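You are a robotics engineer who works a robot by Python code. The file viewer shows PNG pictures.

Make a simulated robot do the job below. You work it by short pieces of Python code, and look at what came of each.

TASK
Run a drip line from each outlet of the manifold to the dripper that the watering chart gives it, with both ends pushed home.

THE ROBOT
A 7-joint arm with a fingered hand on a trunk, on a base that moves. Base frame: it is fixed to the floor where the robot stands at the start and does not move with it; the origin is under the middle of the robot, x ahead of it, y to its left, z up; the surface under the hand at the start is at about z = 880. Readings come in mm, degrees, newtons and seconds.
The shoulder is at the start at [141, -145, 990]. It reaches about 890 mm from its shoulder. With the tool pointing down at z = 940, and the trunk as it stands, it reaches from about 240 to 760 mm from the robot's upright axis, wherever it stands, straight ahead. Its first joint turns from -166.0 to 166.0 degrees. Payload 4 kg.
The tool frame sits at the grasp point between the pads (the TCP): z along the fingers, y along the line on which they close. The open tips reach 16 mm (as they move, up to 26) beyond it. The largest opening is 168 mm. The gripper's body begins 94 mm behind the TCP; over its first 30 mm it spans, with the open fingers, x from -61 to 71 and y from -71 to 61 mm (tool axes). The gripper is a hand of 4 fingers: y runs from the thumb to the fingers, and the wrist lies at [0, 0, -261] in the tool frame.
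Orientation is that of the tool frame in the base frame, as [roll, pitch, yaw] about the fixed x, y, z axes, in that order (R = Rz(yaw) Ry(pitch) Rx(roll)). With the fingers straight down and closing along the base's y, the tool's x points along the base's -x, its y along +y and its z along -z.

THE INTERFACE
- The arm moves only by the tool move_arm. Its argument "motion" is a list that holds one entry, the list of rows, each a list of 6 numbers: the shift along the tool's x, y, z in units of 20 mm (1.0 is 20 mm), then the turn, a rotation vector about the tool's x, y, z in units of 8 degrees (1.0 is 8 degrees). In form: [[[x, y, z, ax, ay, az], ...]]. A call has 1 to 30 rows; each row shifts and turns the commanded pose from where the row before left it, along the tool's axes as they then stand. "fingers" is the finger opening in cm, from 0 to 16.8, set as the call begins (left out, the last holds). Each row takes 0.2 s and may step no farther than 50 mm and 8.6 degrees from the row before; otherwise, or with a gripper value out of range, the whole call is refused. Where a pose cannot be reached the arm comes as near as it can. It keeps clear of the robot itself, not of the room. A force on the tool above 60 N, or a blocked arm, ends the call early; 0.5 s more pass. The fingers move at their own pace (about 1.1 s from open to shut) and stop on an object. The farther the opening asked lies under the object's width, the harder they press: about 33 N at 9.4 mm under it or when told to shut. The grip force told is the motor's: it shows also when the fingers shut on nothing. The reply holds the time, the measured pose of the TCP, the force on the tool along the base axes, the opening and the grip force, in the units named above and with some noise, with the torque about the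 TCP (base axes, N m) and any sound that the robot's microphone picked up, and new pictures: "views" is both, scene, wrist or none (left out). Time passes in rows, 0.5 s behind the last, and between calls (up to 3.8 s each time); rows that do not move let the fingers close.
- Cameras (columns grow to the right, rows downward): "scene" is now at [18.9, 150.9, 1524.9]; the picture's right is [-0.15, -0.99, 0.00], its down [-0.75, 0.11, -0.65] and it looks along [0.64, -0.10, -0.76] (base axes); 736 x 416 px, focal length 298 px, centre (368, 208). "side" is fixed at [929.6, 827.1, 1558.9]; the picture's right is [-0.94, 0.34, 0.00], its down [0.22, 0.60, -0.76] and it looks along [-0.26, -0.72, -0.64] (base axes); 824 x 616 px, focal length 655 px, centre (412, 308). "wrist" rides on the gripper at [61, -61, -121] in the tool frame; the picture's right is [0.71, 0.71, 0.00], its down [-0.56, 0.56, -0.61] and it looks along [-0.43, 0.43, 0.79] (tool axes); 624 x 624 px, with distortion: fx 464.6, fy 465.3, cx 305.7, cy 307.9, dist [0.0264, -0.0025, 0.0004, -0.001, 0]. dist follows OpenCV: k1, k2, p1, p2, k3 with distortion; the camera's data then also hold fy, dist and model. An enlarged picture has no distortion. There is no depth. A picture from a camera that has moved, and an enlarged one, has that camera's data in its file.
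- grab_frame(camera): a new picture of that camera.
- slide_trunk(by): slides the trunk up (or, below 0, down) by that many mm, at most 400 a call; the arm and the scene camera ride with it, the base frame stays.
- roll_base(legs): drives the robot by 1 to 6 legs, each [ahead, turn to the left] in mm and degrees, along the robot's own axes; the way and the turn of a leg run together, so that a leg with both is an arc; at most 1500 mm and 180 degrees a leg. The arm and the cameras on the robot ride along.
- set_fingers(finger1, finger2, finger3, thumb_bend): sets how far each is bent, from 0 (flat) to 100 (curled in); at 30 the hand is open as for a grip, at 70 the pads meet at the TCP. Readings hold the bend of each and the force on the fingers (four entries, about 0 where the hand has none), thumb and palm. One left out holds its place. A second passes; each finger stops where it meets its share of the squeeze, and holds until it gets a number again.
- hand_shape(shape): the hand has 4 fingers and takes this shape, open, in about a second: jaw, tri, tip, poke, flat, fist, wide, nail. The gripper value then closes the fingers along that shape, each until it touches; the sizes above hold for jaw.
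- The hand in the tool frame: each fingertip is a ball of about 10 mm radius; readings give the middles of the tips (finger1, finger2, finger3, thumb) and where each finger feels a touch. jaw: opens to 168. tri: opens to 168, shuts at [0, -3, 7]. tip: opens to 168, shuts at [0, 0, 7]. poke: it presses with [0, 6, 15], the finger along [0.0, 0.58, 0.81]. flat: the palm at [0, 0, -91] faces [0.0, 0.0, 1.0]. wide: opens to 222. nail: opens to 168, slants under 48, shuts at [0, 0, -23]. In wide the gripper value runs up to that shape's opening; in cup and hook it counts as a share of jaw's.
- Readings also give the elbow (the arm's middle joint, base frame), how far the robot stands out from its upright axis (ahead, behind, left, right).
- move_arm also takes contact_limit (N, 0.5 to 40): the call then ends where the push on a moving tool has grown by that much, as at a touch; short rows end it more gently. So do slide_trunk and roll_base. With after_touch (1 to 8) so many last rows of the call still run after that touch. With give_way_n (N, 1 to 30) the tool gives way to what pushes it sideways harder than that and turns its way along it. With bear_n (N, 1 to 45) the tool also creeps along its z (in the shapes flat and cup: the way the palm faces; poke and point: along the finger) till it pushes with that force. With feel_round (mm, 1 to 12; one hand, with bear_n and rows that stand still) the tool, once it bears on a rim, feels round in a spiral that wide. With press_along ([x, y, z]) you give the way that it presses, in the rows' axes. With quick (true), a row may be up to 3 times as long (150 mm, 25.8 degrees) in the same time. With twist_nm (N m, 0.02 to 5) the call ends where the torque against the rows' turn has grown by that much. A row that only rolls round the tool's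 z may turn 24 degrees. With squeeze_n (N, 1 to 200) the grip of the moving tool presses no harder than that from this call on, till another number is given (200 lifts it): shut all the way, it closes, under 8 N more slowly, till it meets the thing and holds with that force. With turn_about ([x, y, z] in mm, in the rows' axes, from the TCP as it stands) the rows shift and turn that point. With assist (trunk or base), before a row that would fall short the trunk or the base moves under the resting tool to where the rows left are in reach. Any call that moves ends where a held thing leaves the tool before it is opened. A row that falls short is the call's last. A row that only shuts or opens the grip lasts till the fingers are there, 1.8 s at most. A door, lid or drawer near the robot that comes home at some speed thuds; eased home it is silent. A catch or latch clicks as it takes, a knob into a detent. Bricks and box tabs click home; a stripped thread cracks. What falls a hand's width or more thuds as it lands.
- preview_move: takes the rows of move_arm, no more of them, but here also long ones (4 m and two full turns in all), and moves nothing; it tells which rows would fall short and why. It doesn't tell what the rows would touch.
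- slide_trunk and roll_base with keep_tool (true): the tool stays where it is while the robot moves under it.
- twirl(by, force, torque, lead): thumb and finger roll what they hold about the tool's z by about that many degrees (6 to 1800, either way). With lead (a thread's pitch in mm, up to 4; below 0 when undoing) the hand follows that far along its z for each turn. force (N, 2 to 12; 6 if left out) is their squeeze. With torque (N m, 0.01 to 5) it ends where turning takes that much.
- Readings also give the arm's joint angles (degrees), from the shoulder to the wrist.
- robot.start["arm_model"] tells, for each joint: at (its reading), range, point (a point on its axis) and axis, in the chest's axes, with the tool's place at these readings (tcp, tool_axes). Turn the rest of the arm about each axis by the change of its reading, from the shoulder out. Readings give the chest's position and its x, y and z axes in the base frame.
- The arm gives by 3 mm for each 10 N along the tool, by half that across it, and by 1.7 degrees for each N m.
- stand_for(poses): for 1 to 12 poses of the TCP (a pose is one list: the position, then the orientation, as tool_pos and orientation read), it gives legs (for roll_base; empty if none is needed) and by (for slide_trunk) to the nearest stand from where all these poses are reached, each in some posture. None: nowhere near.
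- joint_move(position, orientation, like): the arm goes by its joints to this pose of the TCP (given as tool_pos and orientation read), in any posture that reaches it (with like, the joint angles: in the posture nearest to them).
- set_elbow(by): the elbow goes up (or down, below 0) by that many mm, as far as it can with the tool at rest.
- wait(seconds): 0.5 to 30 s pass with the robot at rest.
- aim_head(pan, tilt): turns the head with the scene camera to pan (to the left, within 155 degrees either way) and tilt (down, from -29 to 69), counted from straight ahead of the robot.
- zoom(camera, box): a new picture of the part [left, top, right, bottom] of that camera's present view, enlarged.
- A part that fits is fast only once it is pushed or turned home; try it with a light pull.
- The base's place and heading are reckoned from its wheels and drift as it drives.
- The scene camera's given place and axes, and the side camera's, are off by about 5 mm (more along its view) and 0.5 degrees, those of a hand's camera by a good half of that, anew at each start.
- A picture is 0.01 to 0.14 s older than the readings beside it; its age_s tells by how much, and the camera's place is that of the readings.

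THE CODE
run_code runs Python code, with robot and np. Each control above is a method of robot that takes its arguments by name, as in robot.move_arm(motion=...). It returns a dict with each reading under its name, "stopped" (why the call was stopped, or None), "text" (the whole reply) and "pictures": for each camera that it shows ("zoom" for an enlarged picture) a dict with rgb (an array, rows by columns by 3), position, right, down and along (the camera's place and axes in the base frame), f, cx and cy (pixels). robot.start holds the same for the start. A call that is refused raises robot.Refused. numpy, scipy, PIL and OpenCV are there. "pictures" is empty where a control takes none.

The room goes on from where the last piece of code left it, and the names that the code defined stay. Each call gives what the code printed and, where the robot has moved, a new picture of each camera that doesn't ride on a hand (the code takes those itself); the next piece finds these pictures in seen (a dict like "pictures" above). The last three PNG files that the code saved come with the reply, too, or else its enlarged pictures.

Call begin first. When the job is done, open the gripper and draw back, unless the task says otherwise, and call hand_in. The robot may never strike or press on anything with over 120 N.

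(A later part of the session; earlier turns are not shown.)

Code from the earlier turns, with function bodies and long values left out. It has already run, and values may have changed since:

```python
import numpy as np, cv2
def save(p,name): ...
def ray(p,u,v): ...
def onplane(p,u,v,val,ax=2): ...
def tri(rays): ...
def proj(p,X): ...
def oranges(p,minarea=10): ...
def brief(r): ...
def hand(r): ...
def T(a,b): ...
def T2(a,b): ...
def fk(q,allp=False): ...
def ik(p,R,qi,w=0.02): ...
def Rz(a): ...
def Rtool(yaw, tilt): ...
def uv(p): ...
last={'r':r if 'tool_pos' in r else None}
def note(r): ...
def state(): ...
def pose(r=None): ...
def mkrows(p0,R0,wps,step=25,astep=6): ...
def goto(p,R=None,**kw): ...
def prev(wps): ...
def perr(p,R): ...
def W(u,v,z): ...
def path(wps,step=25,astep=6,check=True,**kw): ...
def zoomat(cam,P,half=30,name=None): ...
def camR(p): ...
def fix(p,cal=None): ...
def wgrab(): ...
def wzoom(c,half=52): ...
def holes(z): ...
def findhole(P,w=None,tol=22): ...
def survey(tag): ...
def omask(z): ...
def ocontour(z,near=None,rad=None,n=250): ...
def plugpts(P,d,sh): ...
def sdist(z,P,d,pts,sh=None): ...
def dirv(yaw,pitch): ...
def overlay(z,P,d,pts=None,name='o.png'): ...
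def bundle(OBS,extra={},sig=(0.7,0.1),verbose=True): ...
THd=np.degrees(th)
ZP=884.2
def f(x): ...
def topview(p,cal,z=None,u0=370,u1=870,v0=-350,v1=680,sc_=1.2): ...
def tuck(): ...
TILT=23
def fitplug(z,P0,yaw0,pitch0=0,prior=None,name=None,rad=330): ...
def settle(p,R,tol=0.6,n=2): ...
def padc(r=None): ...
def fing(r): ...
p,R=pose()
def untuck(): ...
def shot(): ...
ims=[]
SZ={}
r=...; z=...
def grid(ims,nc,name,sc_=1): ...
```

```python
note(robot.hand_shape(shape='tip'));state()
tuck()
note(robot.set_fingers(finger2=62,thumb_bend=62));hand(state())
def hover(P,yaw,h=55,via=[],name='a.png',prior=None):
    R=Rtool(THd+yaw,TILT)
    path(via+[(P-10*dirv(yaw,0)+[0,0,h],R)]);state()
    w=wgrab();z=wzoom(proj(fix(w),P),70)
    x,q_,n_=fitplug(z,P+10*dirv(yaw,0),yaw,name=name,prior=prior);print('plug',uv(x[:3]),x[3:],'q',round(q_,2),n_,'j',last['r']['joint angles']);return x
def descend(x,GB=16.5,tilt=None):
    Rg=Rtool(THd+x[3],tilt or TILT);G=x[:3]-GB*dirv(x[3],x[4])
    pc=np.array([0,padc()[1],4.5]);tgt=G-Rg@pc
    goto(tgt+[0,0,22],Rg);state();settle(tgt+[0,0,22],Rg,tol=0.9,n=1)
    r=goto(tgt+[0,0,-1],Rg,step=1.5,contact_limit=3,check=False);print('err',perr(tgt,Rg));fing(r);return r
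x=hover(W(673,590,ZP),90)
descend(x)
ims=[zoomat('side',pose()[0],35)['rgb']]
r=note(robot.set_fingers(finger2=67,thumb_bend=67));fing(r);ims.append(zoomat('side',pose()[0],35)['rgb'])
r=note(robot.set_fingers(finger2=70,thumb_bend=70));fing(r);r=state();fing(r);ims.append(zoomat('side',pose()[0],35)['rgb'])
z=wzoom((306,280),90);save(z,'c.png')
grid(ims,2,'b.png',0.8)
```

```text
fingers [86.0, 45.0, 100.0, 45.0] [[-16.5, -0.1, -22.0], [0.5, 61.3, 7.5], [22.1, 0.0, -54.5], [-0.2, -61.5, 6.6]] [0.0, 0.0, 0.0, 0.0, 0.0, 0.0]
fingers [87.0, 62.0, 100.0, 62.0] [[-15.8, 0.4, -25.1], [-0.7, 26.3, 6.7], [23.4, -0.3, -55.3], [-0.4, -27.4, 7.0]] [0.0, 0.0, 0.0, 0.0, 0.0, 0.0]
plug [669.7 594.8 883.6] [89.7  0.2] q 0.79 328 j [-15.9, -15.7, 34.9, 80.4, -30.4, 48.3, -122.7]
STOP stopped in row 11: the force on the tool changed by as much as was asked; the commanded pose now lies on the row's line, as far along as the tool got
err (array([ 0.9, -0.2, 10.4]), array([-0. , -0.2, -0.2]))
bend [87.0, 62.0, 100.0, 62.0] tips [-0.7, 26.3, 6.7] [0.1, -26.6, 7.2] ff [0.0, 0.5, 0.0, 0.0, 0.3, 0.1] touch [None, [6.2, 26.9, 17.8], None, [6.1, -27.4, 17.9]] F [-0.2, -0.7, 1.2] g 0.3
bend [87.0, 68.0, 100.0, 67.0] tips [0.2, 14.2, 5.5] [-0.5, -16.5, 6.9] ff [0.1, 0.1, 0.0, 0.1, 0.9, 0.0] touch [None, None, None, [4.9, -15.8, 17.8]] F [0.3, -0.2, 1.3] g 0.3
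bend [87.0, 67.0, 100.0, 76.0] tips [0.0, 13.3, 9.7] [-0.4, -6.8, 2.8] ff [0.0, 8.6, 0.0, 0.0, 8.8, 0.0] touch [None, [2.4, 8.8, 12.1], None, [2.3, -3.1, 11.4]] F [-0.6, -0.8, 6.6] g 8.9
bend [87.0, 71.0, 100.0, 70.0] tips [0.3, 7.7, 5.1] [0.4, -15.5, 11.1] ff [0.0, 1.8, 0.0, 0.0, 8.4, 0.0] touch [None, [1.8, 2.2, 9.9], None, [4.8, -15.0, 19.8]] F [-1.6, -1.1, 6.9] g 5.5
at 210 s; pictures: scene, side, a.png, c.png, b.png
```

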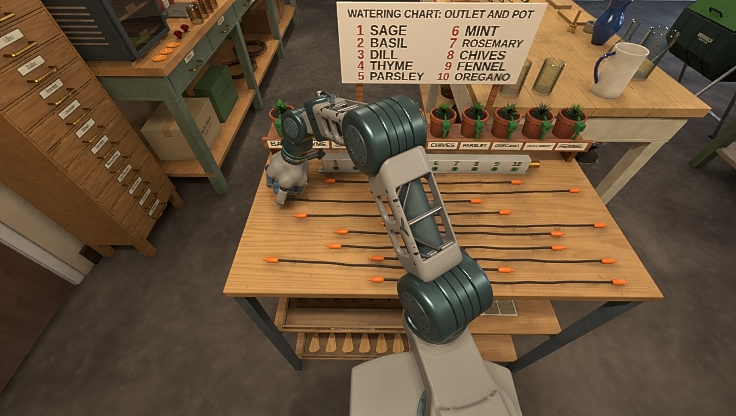

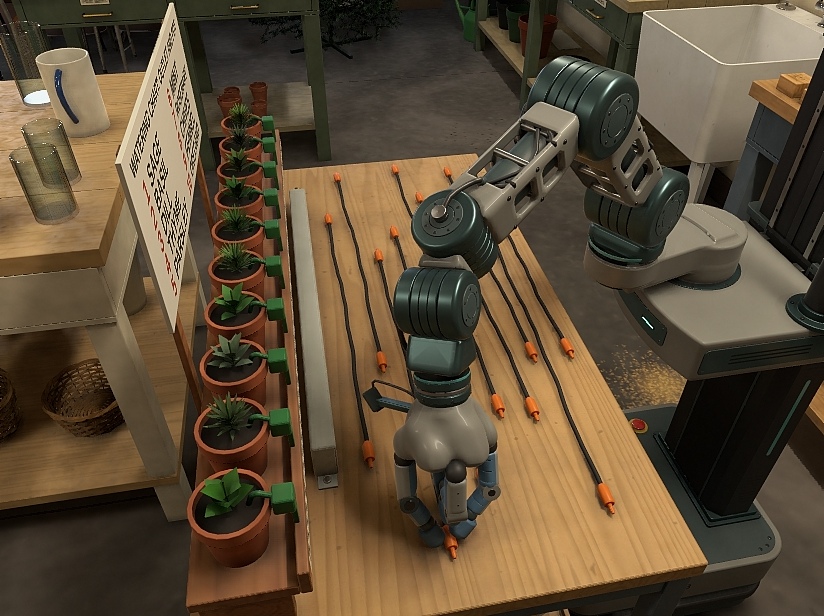

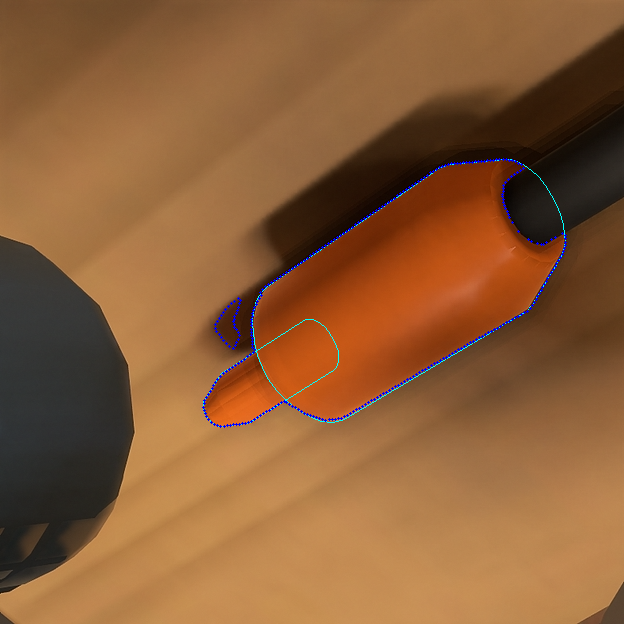

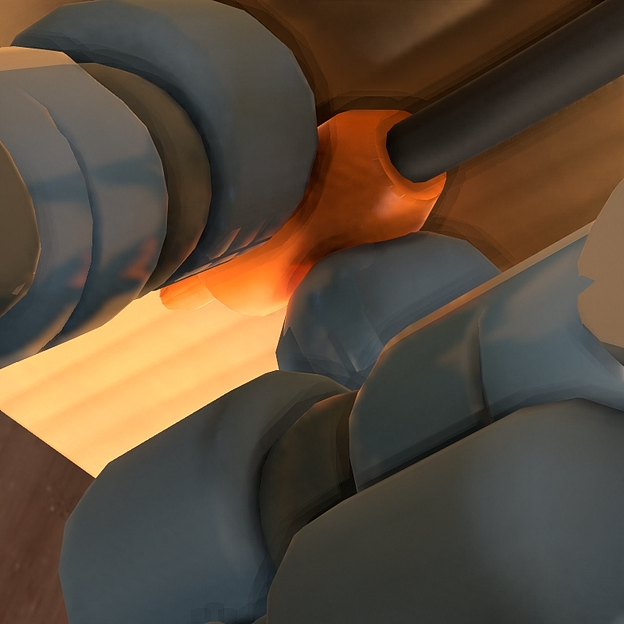

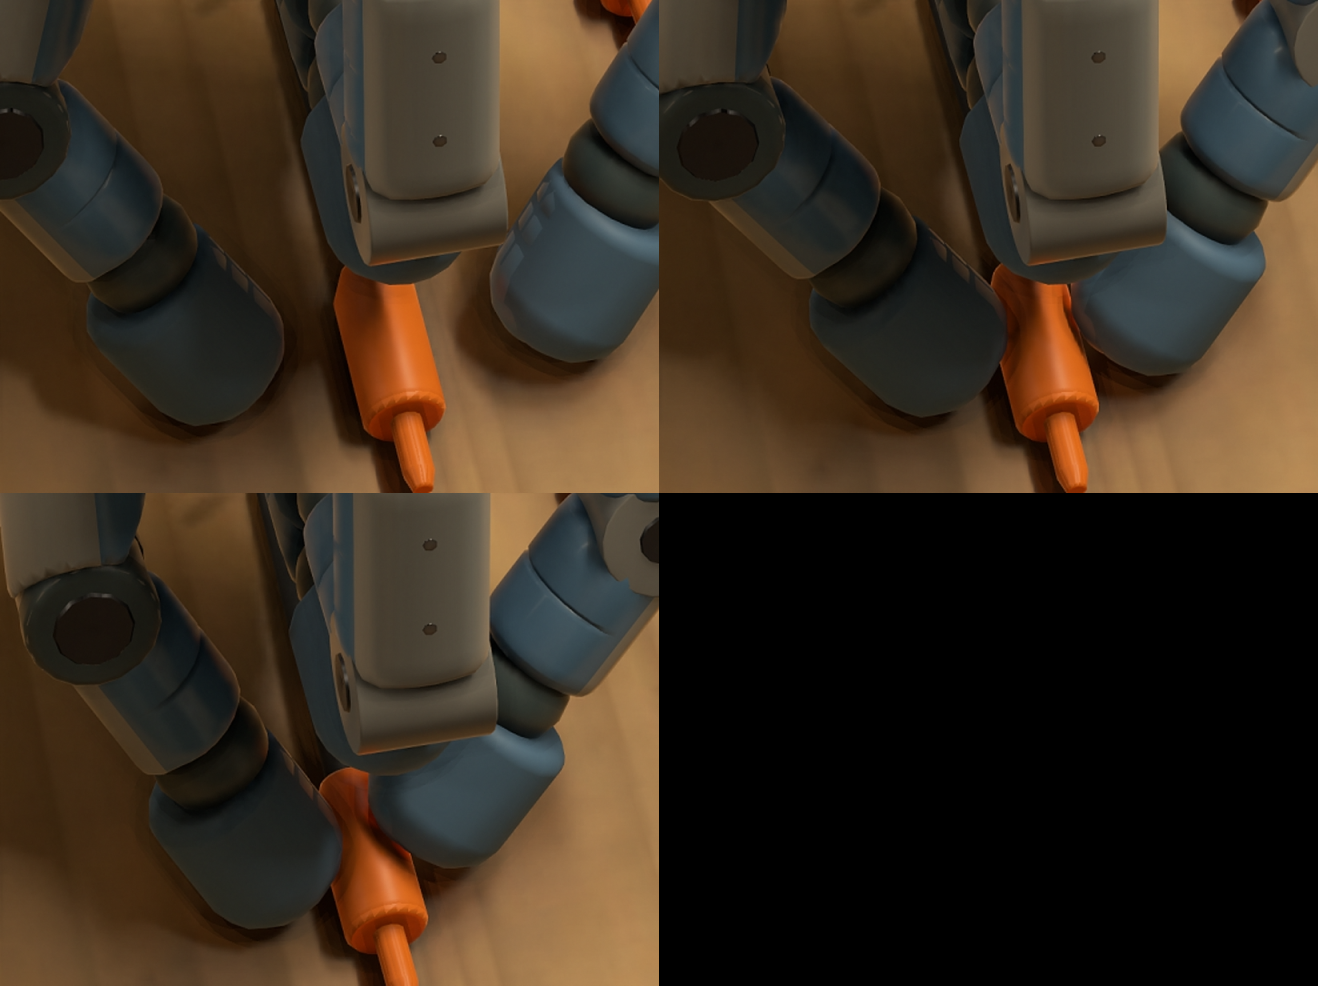

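```python
for i in range(2): r=state();fing(r)
r=note(robot.set_fingers(finger2=63,thumb_bend=63));r=state();fing(r)
r=note(robot.move_arm(motion=[[[0]*6]],squeeze_n=8));print(r['shape']);fing(r);brief(r)
r=note(robot.set_fingers(finger2=66,thumb_bend=66));fing(r)
ims=[zoomat('side',pose()[0],35)['rgb']]
r=note(robot.set_fingers(finger2=72,thumb_bend=72));fing(r)
for i in range(3): r=state();fing(r)
ims.append(zoomat('side',pose()[0],35)['rgb'])
z=wzoom((306,280),90);save(z,'c.png')
grid(ims,2,'b.png',0.8)
```

```text
bend [87.0, 67.0, 100.0, 70.0] tips [0.1, 13.1, 9.0] [0.2, -2.7, 6.6] ff [0.0, 6.6, 0.0, 0.0, 14.7, 0.1] touch [None, [1.9, 8.0, 13.7], None, [3.4, -0.8, 14.7]] F [2.7, -2.5, 12.0] g 10.3
bend [87.0, 67.0, 100.0, 70.0] tips [0.1, 13.1, 9.0] [0.2, -2.7, 6.6] ff [0.0, 6.4, 0.0, 0.0, 14.8, 0.0] touch [None, [1.8, 7.9, 13.1], None, [2.9, -0.9, 13.7]] F [2.5, -3.0, 11.9] g 10.8
bend [87.0, 62.0, 100.0, 68.0] tips [-0.3, 23.1, 9.9] [0.1, -18.0, 7.6] ff [0.0, 6.4, 0.0, 0.0, 0.0, 0.1] touch [None, [6.1, 25.0, 20.4], None, None] F [2.3, -0.2, 6.5] g 2.9
fingers
bend [87.0, 63.0, 100.0, 68.0] tips [0.3, 22.1, 9.5] [0.1, -18.0, 7.6] ff [0.0, 5.3, 0.0, 0.0, 0.0, 0.0] touch [None, [6.5, 24.0, 20.9], None, None] F [-1.4, -0.3, 5.1] g 1.9
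t 214.4 pos [756.9, 457.1, 901.6] ori [179.6, 23.2, -100.0] F [-1.4, -0.3, 5.1] M [-0.01, 0.14, 0.02] w 26.5 g 1.9 stop None
bend [87.0, 63.0, 100.0, 66.0] tips [-0.1, 23.5, 8.8] [-0.2, -18.0, 7.6] ff [0.1, 4.1, 0.0, 0.1, 0.0, 0.0] touch [None, [5.8, 24.1, 19.9], None, None] F [-0.9, 0.3, 4.0] g 1.8
bend [87.0, 63.0, 100.0, 69.0] tips [0.0, 22.4, 7.6] [0.5, -8.5, 5.8] ff [0.1, 2.4, 0.0, 0.0, 0.1, 0.0] touch [None, [5.5, 24.2, 19.0], None, None] F [0.8, 0.9, 2.6] g 1.3
bend [87.0, 63.0, 100.0, 73.0] tips [0.0, 24.3, 7.1] [-0.6, -6.4, 5.4] ff [0.0, 1.8, 0.0, 0.0, 0.0, 0.0] touch [None, [6.5, 24.8, 18.2], None, None] F [0.8, 1.3, 1.3] g 0.7
bend [87.0, 63.0, 100.0, 73.0] tips [0.0, 25.0, 7.7] [-0.6, -6.4, 5.4] ff [0.1, 0.7, 0.1, 0.1, 0.0, 0.1] touch [None, [5.6, 25.2, 18.6], None, None] F [0.4, 0.9, 1.1] g 0.0
bend [87.0, 62.0, 100.0, 73.0] tips [0.3, 26.0, 6.2] [-0.6, -6.4, 5.4] ff [0.0, 0.2, 0.1, 0.0, 0.1, 0.0] touch None F [-0.3, 0.0, 1.2] g 0.3
at 218 s; pictures: scene, side, c.png, b.png
```

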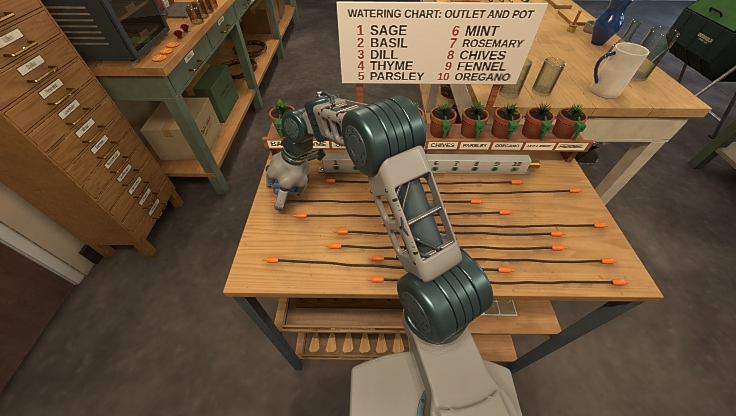

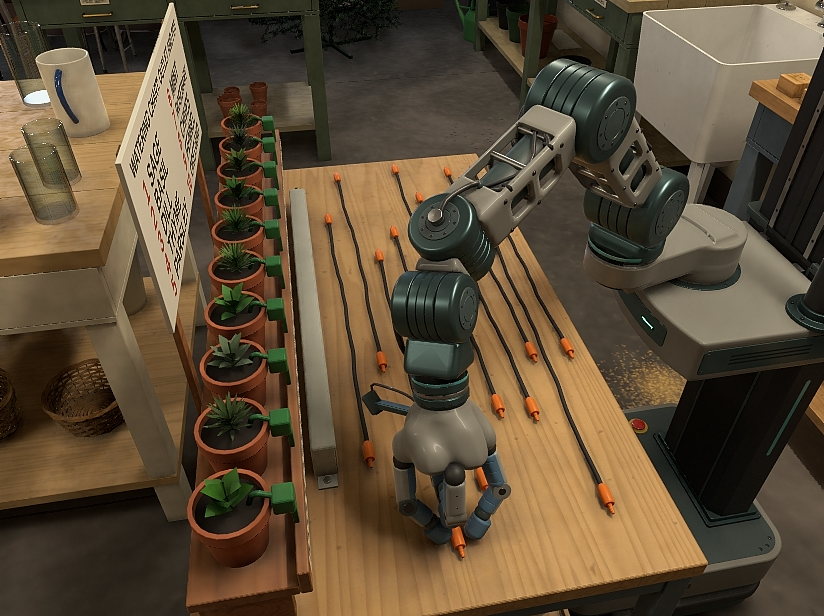

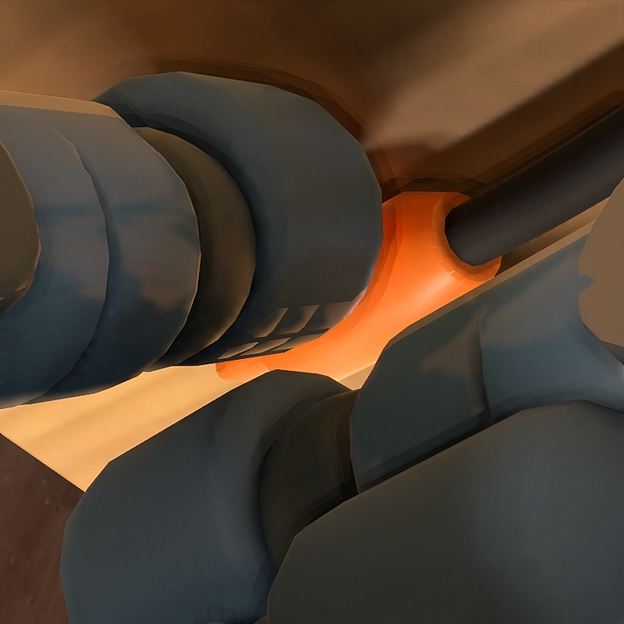

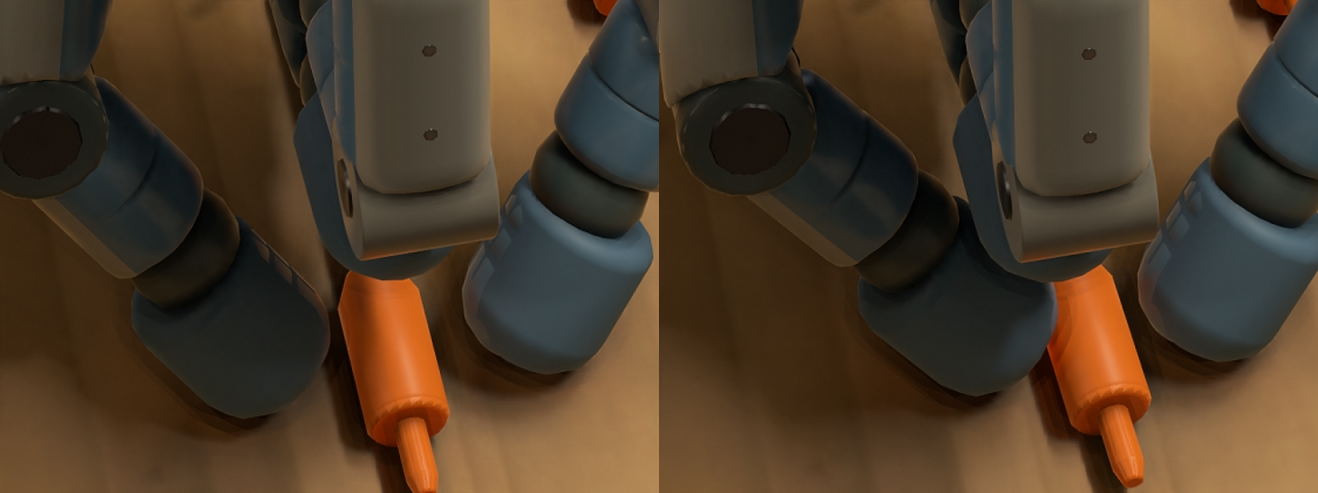

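```python
r=note(robot.set_fingers(finger2=58,thumb_bend=58));r=state();fing(r)
p,R=pose();goto(p+[0,0,45],R)
r=note(robot.set_fingers(finger2=62,thumb_bend=62));r=state();fing(r)
x=hover(W(663,585,ZP),90)
descend(x)
p,R=pose();r=goto(p+[0,0,1.0],R,check=False);fing(r);print(pose()[0]-p)
r=note(robot.set_fingers(finger2=66,thumb_bend=66));fing(r)
ims=[zoomat('side',pose()[0],35)['rgb']]
r=note(robot.set_fingers(finger2=72,thumb_bend=72));fing(r)
for i in range(4): r=state();fing(r)
ims.append(zoomat('side',pose()[0],35)['rgb'])
z=wzoom((306,280),90);save(z,'c.png')
grid(ims,2,'b.png',0.8)
```

```text
bend [87.0, 57.0, 100.0, 62.0] tips [0.0, 35.6, 7.0] [0.3, -21.8, 4.7] ff [0.1, 0.0, 0.0, 0.1, 0.0, 0.1] touch None F [0.3, -0.4, 0.1] g 0.0
bend [87.0, 62.0, 100.0, 62.0] tips [-0.6, 27.1, 7.5] [-0.3, -26.2, 6.6] ff [0.1, 0.1, 0.1, 0.0, 0.1, 0.0] touch None F [0.6, 0.2, -0.1] g 0.0
plug [662.8 594.8 884.7] [92.5  0. ] q 0.59 303 j [-14.7, -17.4, 32.4, 84.9, -28.7, 46.2, -123.7]
STOP stopped in row 11: the force on the tool changed by as much as was asked; the commanded pose now lies on the row's line, as far along as the tool got
err (array([ 1.4, -1. ,  9.5]), array([ 0.1,  0.1, -0.1]))
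bend [87.0, 62.0, 100.0, 62.0] tips [-0.2, 26.6, 7.2] [-0.3, -26.2, 6.6] ff [0.0, 0.0, 0.0, 0.0, 0.9, 0.0] touch [None, None, None, [5.8, -26.4, 18.1]] F [0.2, -1.4, 0.6] g 0.7
bend [87.0, 62.0, 100.0, 62.0] tips [-0.2, 26.6, 7.2] [0.0, -27.5, 7.1] ff [0.0, 0.0, 0.0, 0.0, 0.0, 0.0] touch None F [0.3, -0.2, 0.2] g 0.2
[1.2 2.2 0.3]
bend [87.0, 65.0, 100.0, 66.0] tips [0.2, 21.0, 7.2] [-0.2, -15.5, 6.3] ff [0.1, 0.0, 0.0, 0.0, 0.0, 0.1] touch None F [0.0, -0.2, -0.3] g 0.1
bend [87.0, 65.0, 100.0, 72.0] tips [-0.2, 18.5, 7.8] [0.1, -5.9, 5.1] ff [0.0, 2.7, 0.0, 0.1, 2.9, 0.0] touch [None, [1.7, 12.0, 11.9], None, [2.4, -0.2, 9.9]] F [-0.7, -0.1, 1.4] g 2.9
bend [87.0, 65.0, 100.0, 73.0] tips [-0.4, 19.1, 9.5] [0.0, -2.3, 3.0] ff [0.1, 2.2, 0.1, 0.0, 3.0, 0.0] touch [None, [1.7, 10.8, 11.2], None, [2.4, 1.1, 9.4]] F [0.0, 0.2, 3.5] g 2.7
bend [87.0, 65.0, 100.0, 73.0] tips [-0.4, 19.1, 9.5] [0.0, -2.3, 3.0] ff [0.0, 2.3, 0.0, 0.0, 3.1, 0.0] touch [None, [2.9, 11.5, 10.3], None, [2.1, 1.1, 8.7]] F [0.6, 0.4, 3.0] g 2.3
bend [87.0, 65.0, 100.0, 73.0] tips [-0.4, 19.1, 9.5] [0.0, -2.3, 3.0] ff [0.0, 2.3, 0.0, 0.0, 3.1, 0.0] touch [None, [2.0, 11.6, 11.6], None, [1.9, 0.8, 9.2]] F [0.8, 0.0, 2.9] g 3.3
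bend [87.0, 65.0, 100.0, 73.0] tips [-0.4, 19.1, 9.5] [0.0, -2.3, 3.0] ff [0.1, 2.3, 0.0, 0.0, 2.9, 0.0] touch [None, [2.2, 11.3, 11.2], None, [1.8, 1.7, 9.1]] F [-0.3, -0.1, 3.7] g 3.0
at 233 s; pictures: scene, side, a.png, c.png, b.png
```

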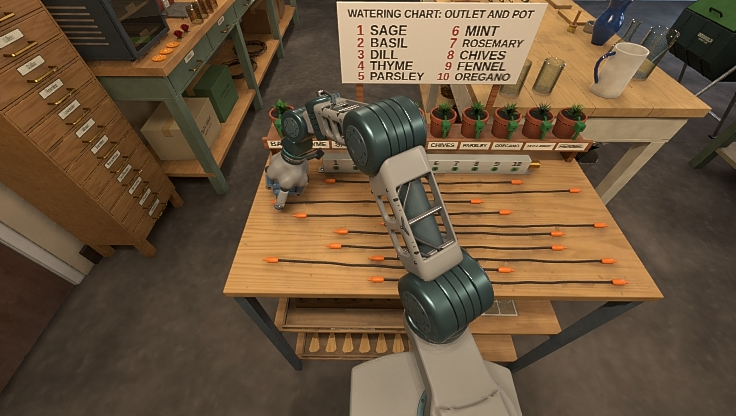

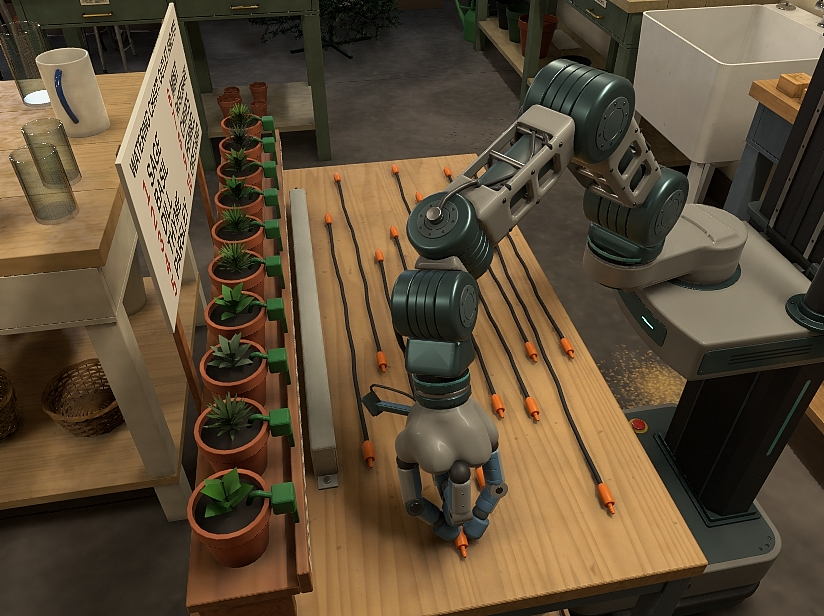

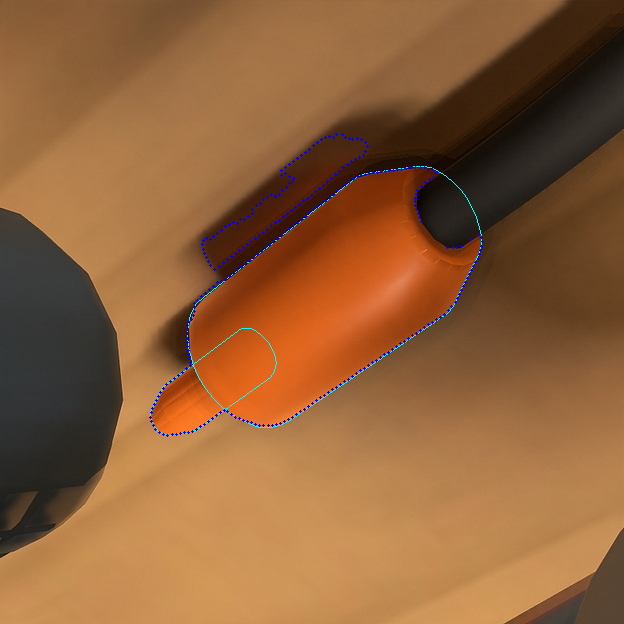

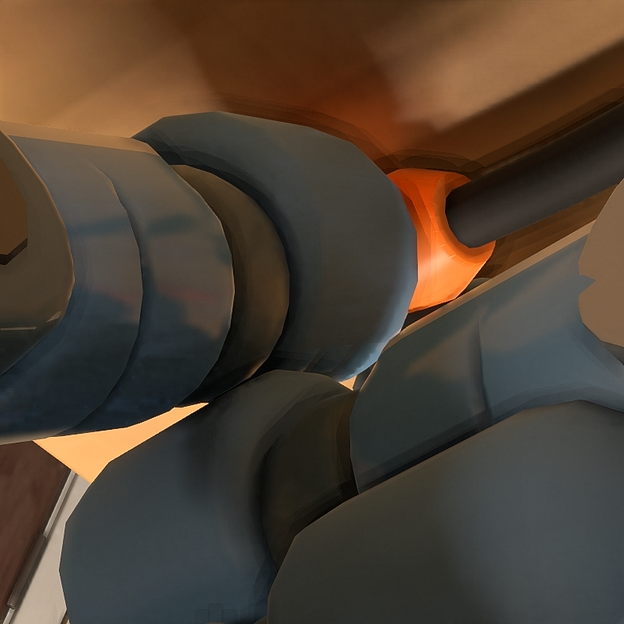

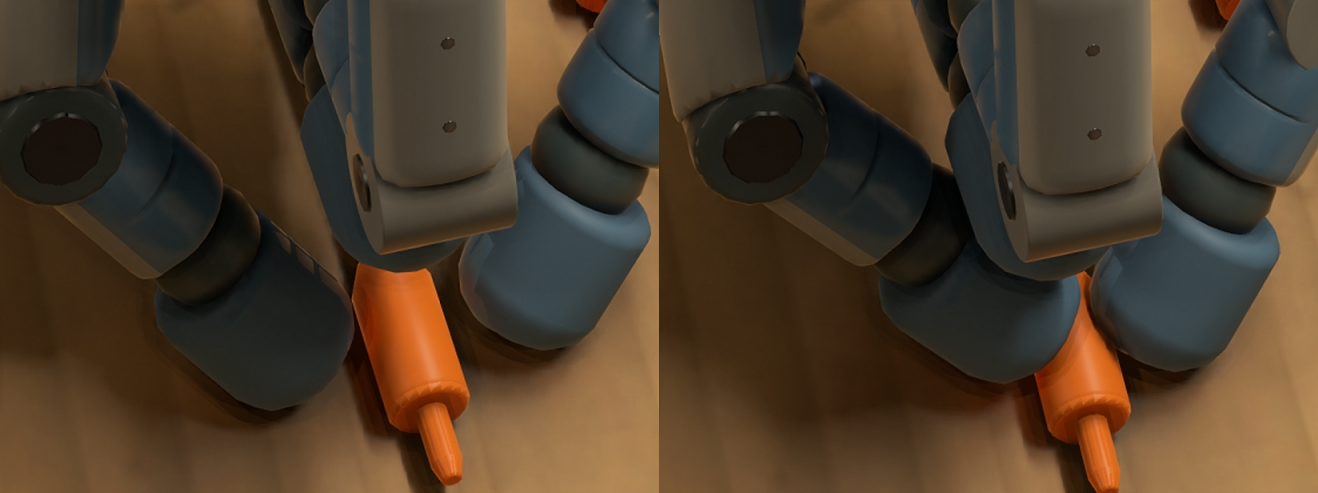

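```python
def rel(d,n=1,hold=0,**kw):
    p,R=pose();row=[float(a) for a in R.T@np.array(d,float)/20/n]+[0,0,0]
    r=note(robot.move_arm(motion=[[row]*n+[[0]*6]*hold],**kw))
    if r['stopped']: print('STOP',r['stopped'][:90])
    return r
ims=[]
r=rel([0,0,15],4);fing(r);r=state();fing(r);ims.append(zoomat('side',pose()[0],35)['rgb'])
r=rel([0,0,0],3,squeeze_n=16);fing(r);r=state();fing(r);ims.append(zoomat('side',pose()[0],35)['rgb'])
r=note(robot.set_fingers(finger2=72));fing(r);r=state();fing(r);ims.append(zoomat('side',pose()[0],35)['rgb'])
z=wzoom((306,280),90);save(z,'c.png')
grid(ims,2,'b.png',0.8)
```

```text
STOP stopped in row 4: the held thing left the tool; the commanded pose is now the measured one
bend [87.0, 67.0, 100.0, 72.0] tips [-0.2, 15.2, 7.6] [-0.2, -6.5, 5.4] ff [0.1, 0.1, 0.1, 0.0, 0.0, 0.0] touch None F [-0.5, 0.4, 0.5] g 0.0
bend [87.0, 67.0, 100.0, 72.0] tips [-0.2, 15.2, 7.6] [-0.2, -6.5, 5.4] ff [0.1, 0.1, 0.0, 0.1, 0.0, 0.0] touch None F [-0.4, 0.1, -0.1] g 0.0
bend [87.0, 67.0, 100.0, 72.0] tips [-0.2, 15.2, 7.6] [-0.2, -6.5, 5.4] ff [0.0, 0.0, 0.1, 0.1, 0.1, 0.1] touch None F [0.3, 0.1, 0.4] g 0.1
bend [87.0, 67.0, 100.0, 72.0] tips [-0.2, 15.2, 7.6] [-0.2, -6.5, 5.4] ff [0.0, 0.1, 0.1, 0.0, 0.0, 0.0] touch None F [0.1, 0.0, -0.6] g 0.1
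bend [87.0, 70.0, 100.0, 72.0] tips [0.6, 9.4, 5.8] [0.1, -7.4, 5.4] ff [0.0, 0.0, 0.0, 0.1, 0.0, 0.0] touch None F [0.4, 0.5, -0.3] g 0.0
bend [87.0, 70.0, 100.0, 72.0] tips [0.6, 9.4, 5.8] [0.1, -7.4, 5.4] ff [0.0, 0.1, 0.0, 0.0, 0.1, 0.0] touch None F [0.1, -0.9, -0.1] g 0.1
at 237 s; pictures: scene, side, c.png, b.png
```

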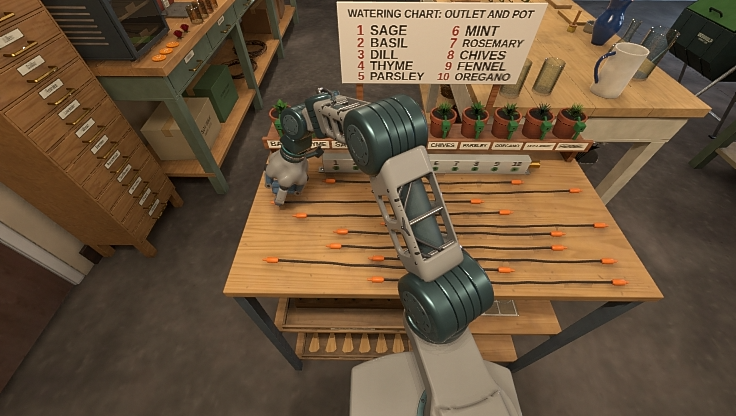

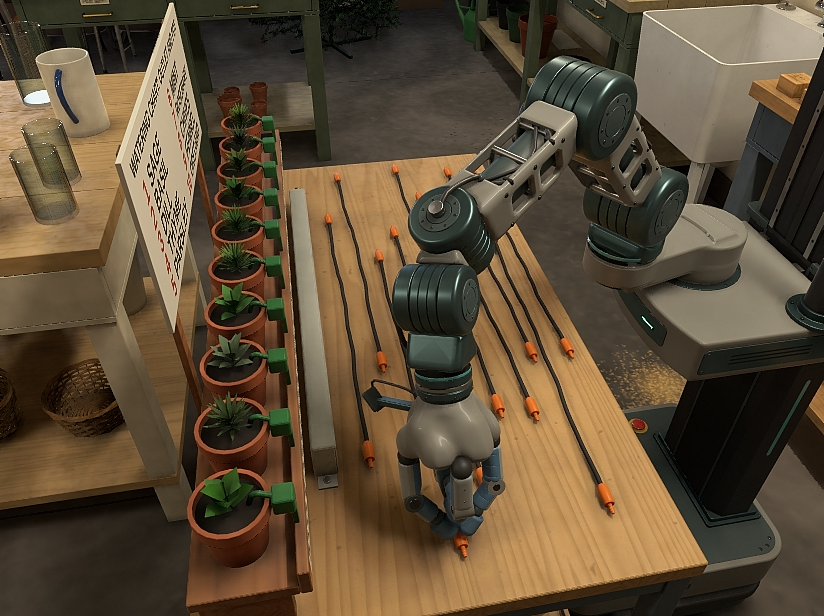

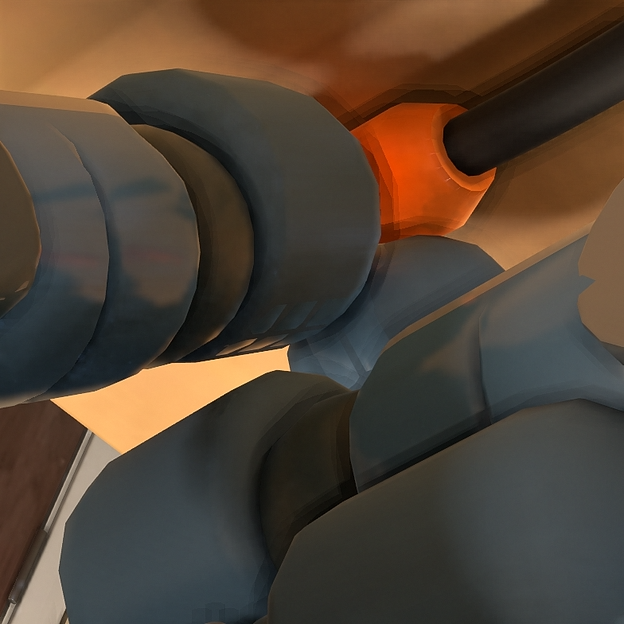

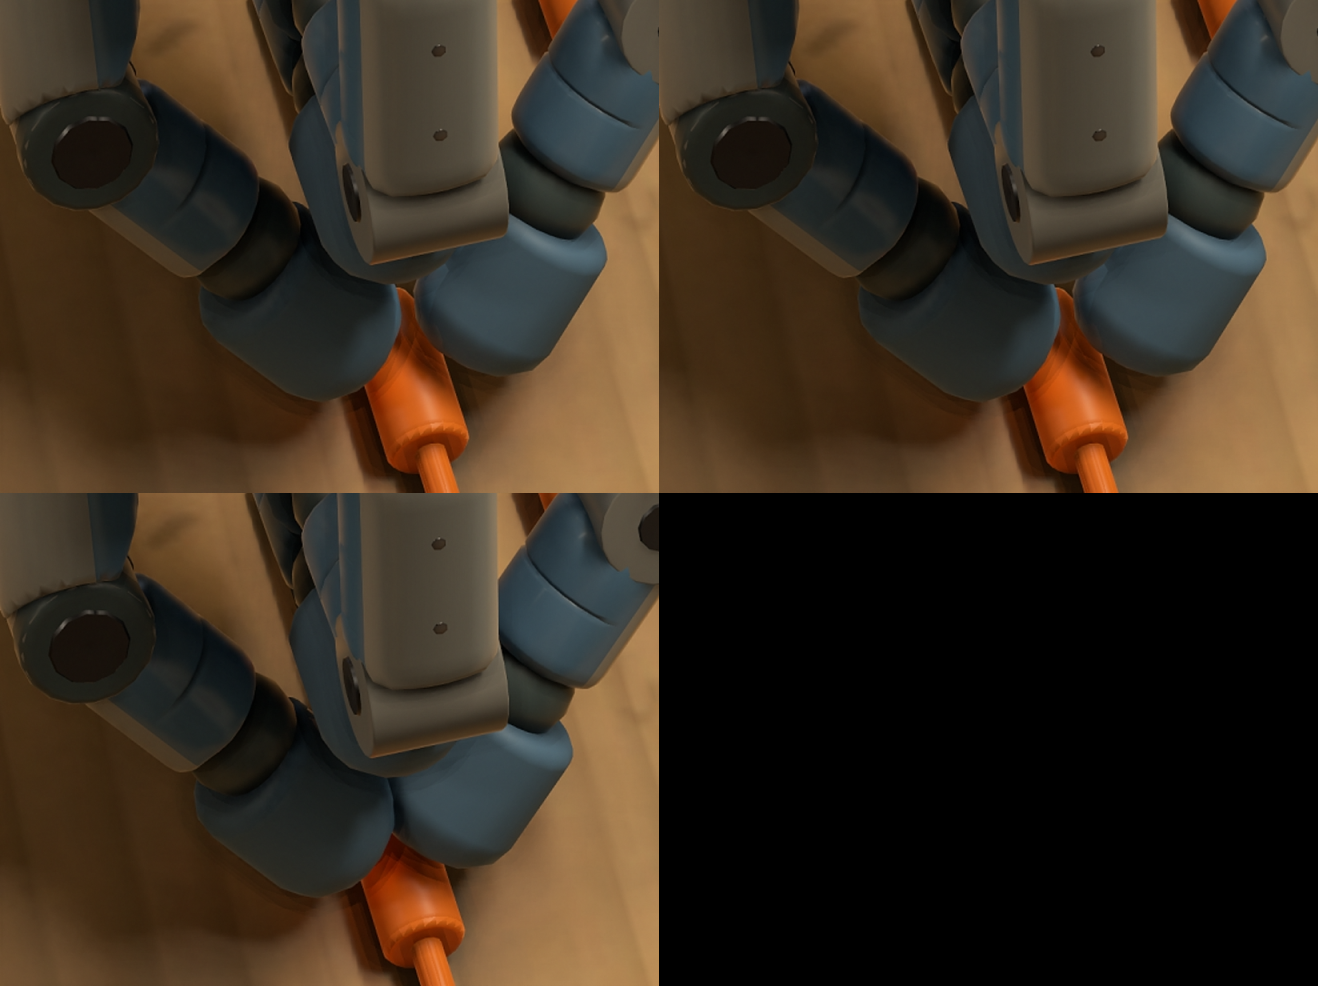

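```python
r=note(robot.set_fingers(finger2=58,thumb_bend=58));rel([0,0,40],3,squeeze_n=200)
r=note(robot.set_fingers(finger2=62,thumb_bend=62));r=state();fing(r)
x=hover(W(660,585,ZP),92)
descend(x)
r=note(robot.set_fingers(finger2=80,thumb_bend=80));fing(r)
for i in range(2): r=state();fing(r)
ims=[zoomat('side',pose()[0],35)['rgb']]
r=rel([0,0,15],4);fing(r);r=state();fing(r);ims.append(zoomat('side',pose()[0],35)['rgb'])
z=wzoom((306,280),90);save(z,'c.png')
grid(ims,2,'b.png',0.8)
```

```text
bend [87.0, 62.0, 100.0, 62.0] tips [-0.2, 27.1, 6.8] [0.2, -27.8, 7.1] ff [0.1, 0.0, 0.0, 0.1, 0.0, 0.0] touch None F [0.6, 0.9, -0.7] g 0.2
plug [658.9 595.9 885.1] [92.2  0.1] q 0.54 270 j [-14.5, -17.5, 33.3, 83.0, -30.4, 47.7, -124.3]
STOP stopped in row 12: the force on the tool changed by as much as was asked; the commanded pose now lies on the row's line, as far along as the tool got
err (array([ 1. , -1.1, 11.2]), array([ 0.1,  0.2, -0.2]))
bend [87.0, 62.0, 100.0, 62.0] tips [0.0, 25.4, 6.7] [0.0, -26.0, 7.2] ff [0.0, 0.0, 0.0, 0.0, 0.9, 0.0] touch [None, None, None, [5.7, -27.3, 17.8]] F [-0.3, -0.7, 1.0] g 1.0
bend [87.0, 71.0, 100.0, 77.0] tips [0.0, 11.6, 3.4] [-0.8, -3.5, 1.9] ff [0.0, 18.0, 0.1, 0.1, 18.6, 0.0] touch [None, [2.8, 8.5, 12.5], None, [3.8, -1.8, 11.7]] F [0.9, -2.0, 6.2] g 18.2
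bend [87.0, 71.0, 100.0, 76.0] tips [0.2, 11.3, 1.5] [-0.2, -3.8, 2.8] ff [0.1, 16.9, 0.0, 0.0, 15.5, 0.1] touch [None, [3.5, 7.9, 11.1], None, [3.1, -2.1, 10.0]] F [0.8, -0.1, 4.5] g 16.0
bend [87.0, 72.0, 100.0, 76.0] tips [-0.4, 9.3, 0.7] [-0.2, -3.8, 2.8] ff [0.0, 17.6, 0.0, 0.0, 15.9, 0.0] touch [None, [2.7, 6.2, 8.0], None, [2.1, -1.0, 10.5]] F [0.0, 0.2, 4.7] g 16.8
STOP stopped in row 3: the held thing left the tool; the commanded pose is now the measured one
bend [87.0, 72.0, 100.0, 76.0] tips [-0.4, 9.3, 0.7] [-0.2, -3.8, 2.8] ff [0.0, 0.0, 0.0, 0.0, 15.0, 0.0] touch [None, None, None, [1.7, -2.3, 10.0]] F [0.0, -0.2, -0.7] g 7.6
bend [87.0, 72.0, 100.0, 76.0] tips [-0.4, 9.3, 0.7] [-0.2, -3.8, 2.8] ff [0.0, 0.0, 0.0, 0.0, 15.1, 0.0] touch [None, None, None, [2.1, -1.6, 10.2]] F [0.2, 1.0, -0.6] g 7.0
at 251 s; pictures: scene, side, a.png, c.png, b.png
```

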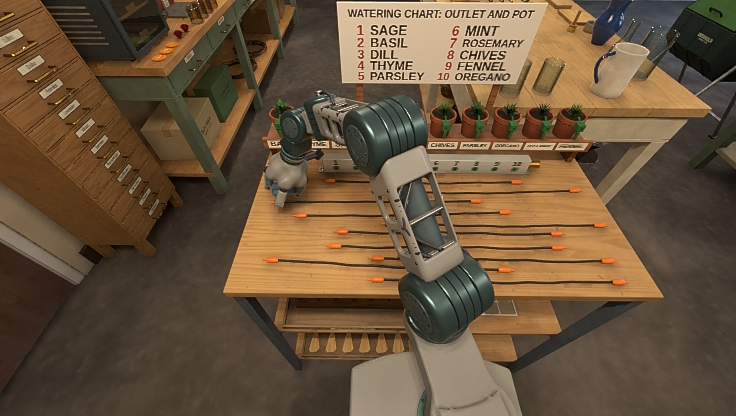

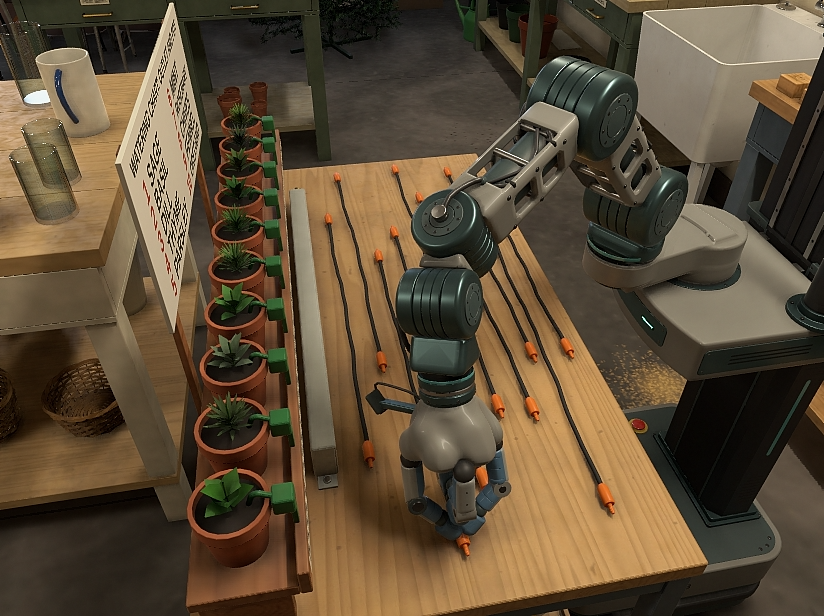

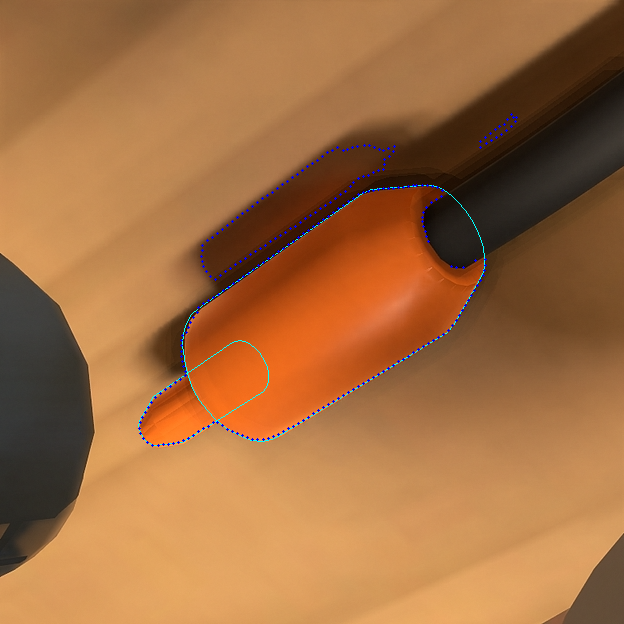

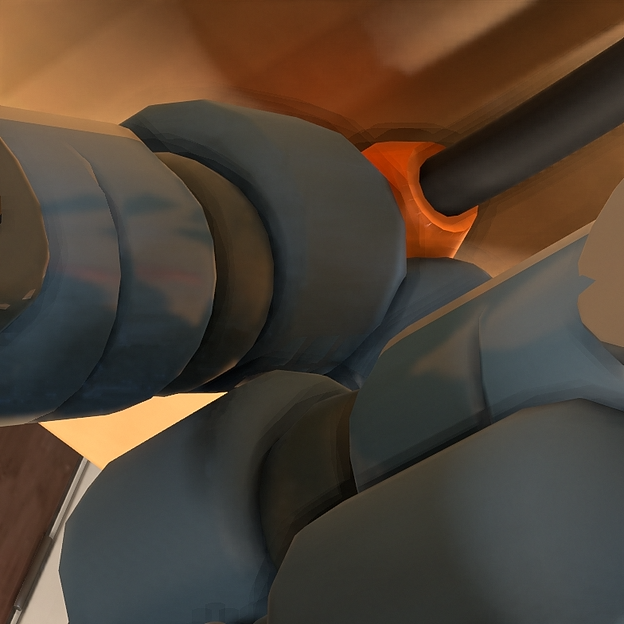

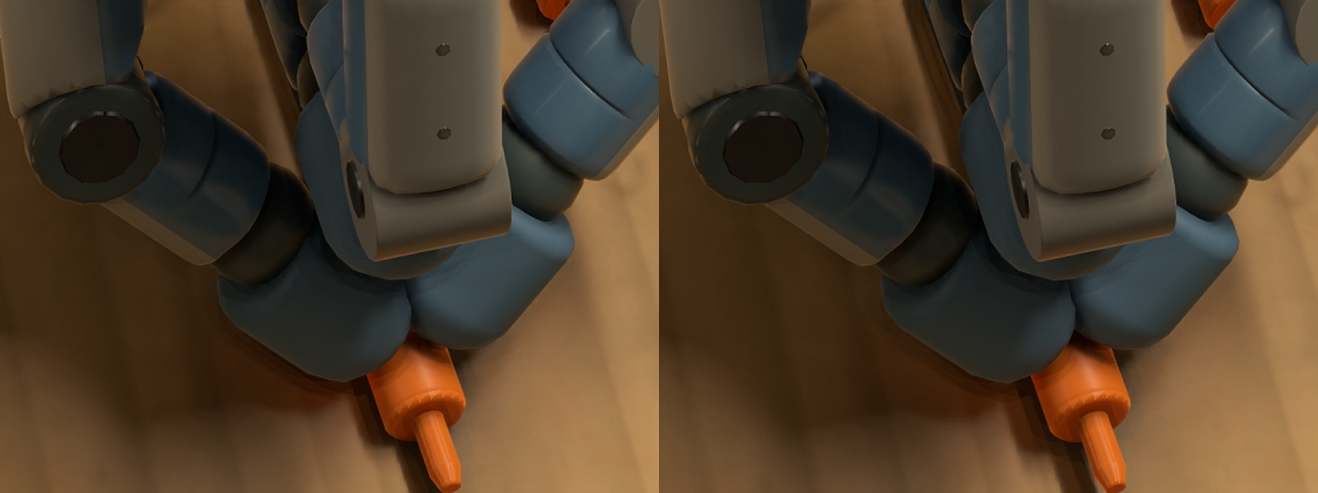

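```python
r=rel([0,0,20],4);fing(r);brief(r)
ims=[zoomat('side',pose()[0],35)['rgb']]
p,R=pose()
r=goto(p+W(0,-30,40),Rtool(THd+78,50),step=8,astep=3);fing(r)
ims.append(zoomat('side',pose()[0],35)['rgb'])
grid(ims,2,'b.png',0.8)
```

```text
bend [87.0, 72.0, 100.0, 76.0] tips [-0.4, 9.3, 0.7] [-0.2, -3.8, 2.8] ff [0.1, 0.0, 0.0, 0.0, 15.0, 0.0] touch [None, None, None, [1.7, -2.0, 10.1]] F [0.4, 0.0, -0.6] g 7.1
t 251.7 pos [748.0, 458.9, 925.1] ori [179.7, 23.0, -97.6] F [0.4, 0.0, -0.6] M [-0.02, 0.03, -0.01] w 18.1 g 7.1 stop None
bend [87.0, 72.0, 100.0, 76.0] tips [-0.4, 9.3, 0.7] [-0.2, -3.8, 2.8] ff [0.0, 0.0, 0.0, 0.1, 14.9, 0.1] touch [None, None, None, [3.3, -1.5, 10.3]] F [-0.1, 0.2, -0.1] g 7.4
at 254 s; pictures: scene, side, b.png
```

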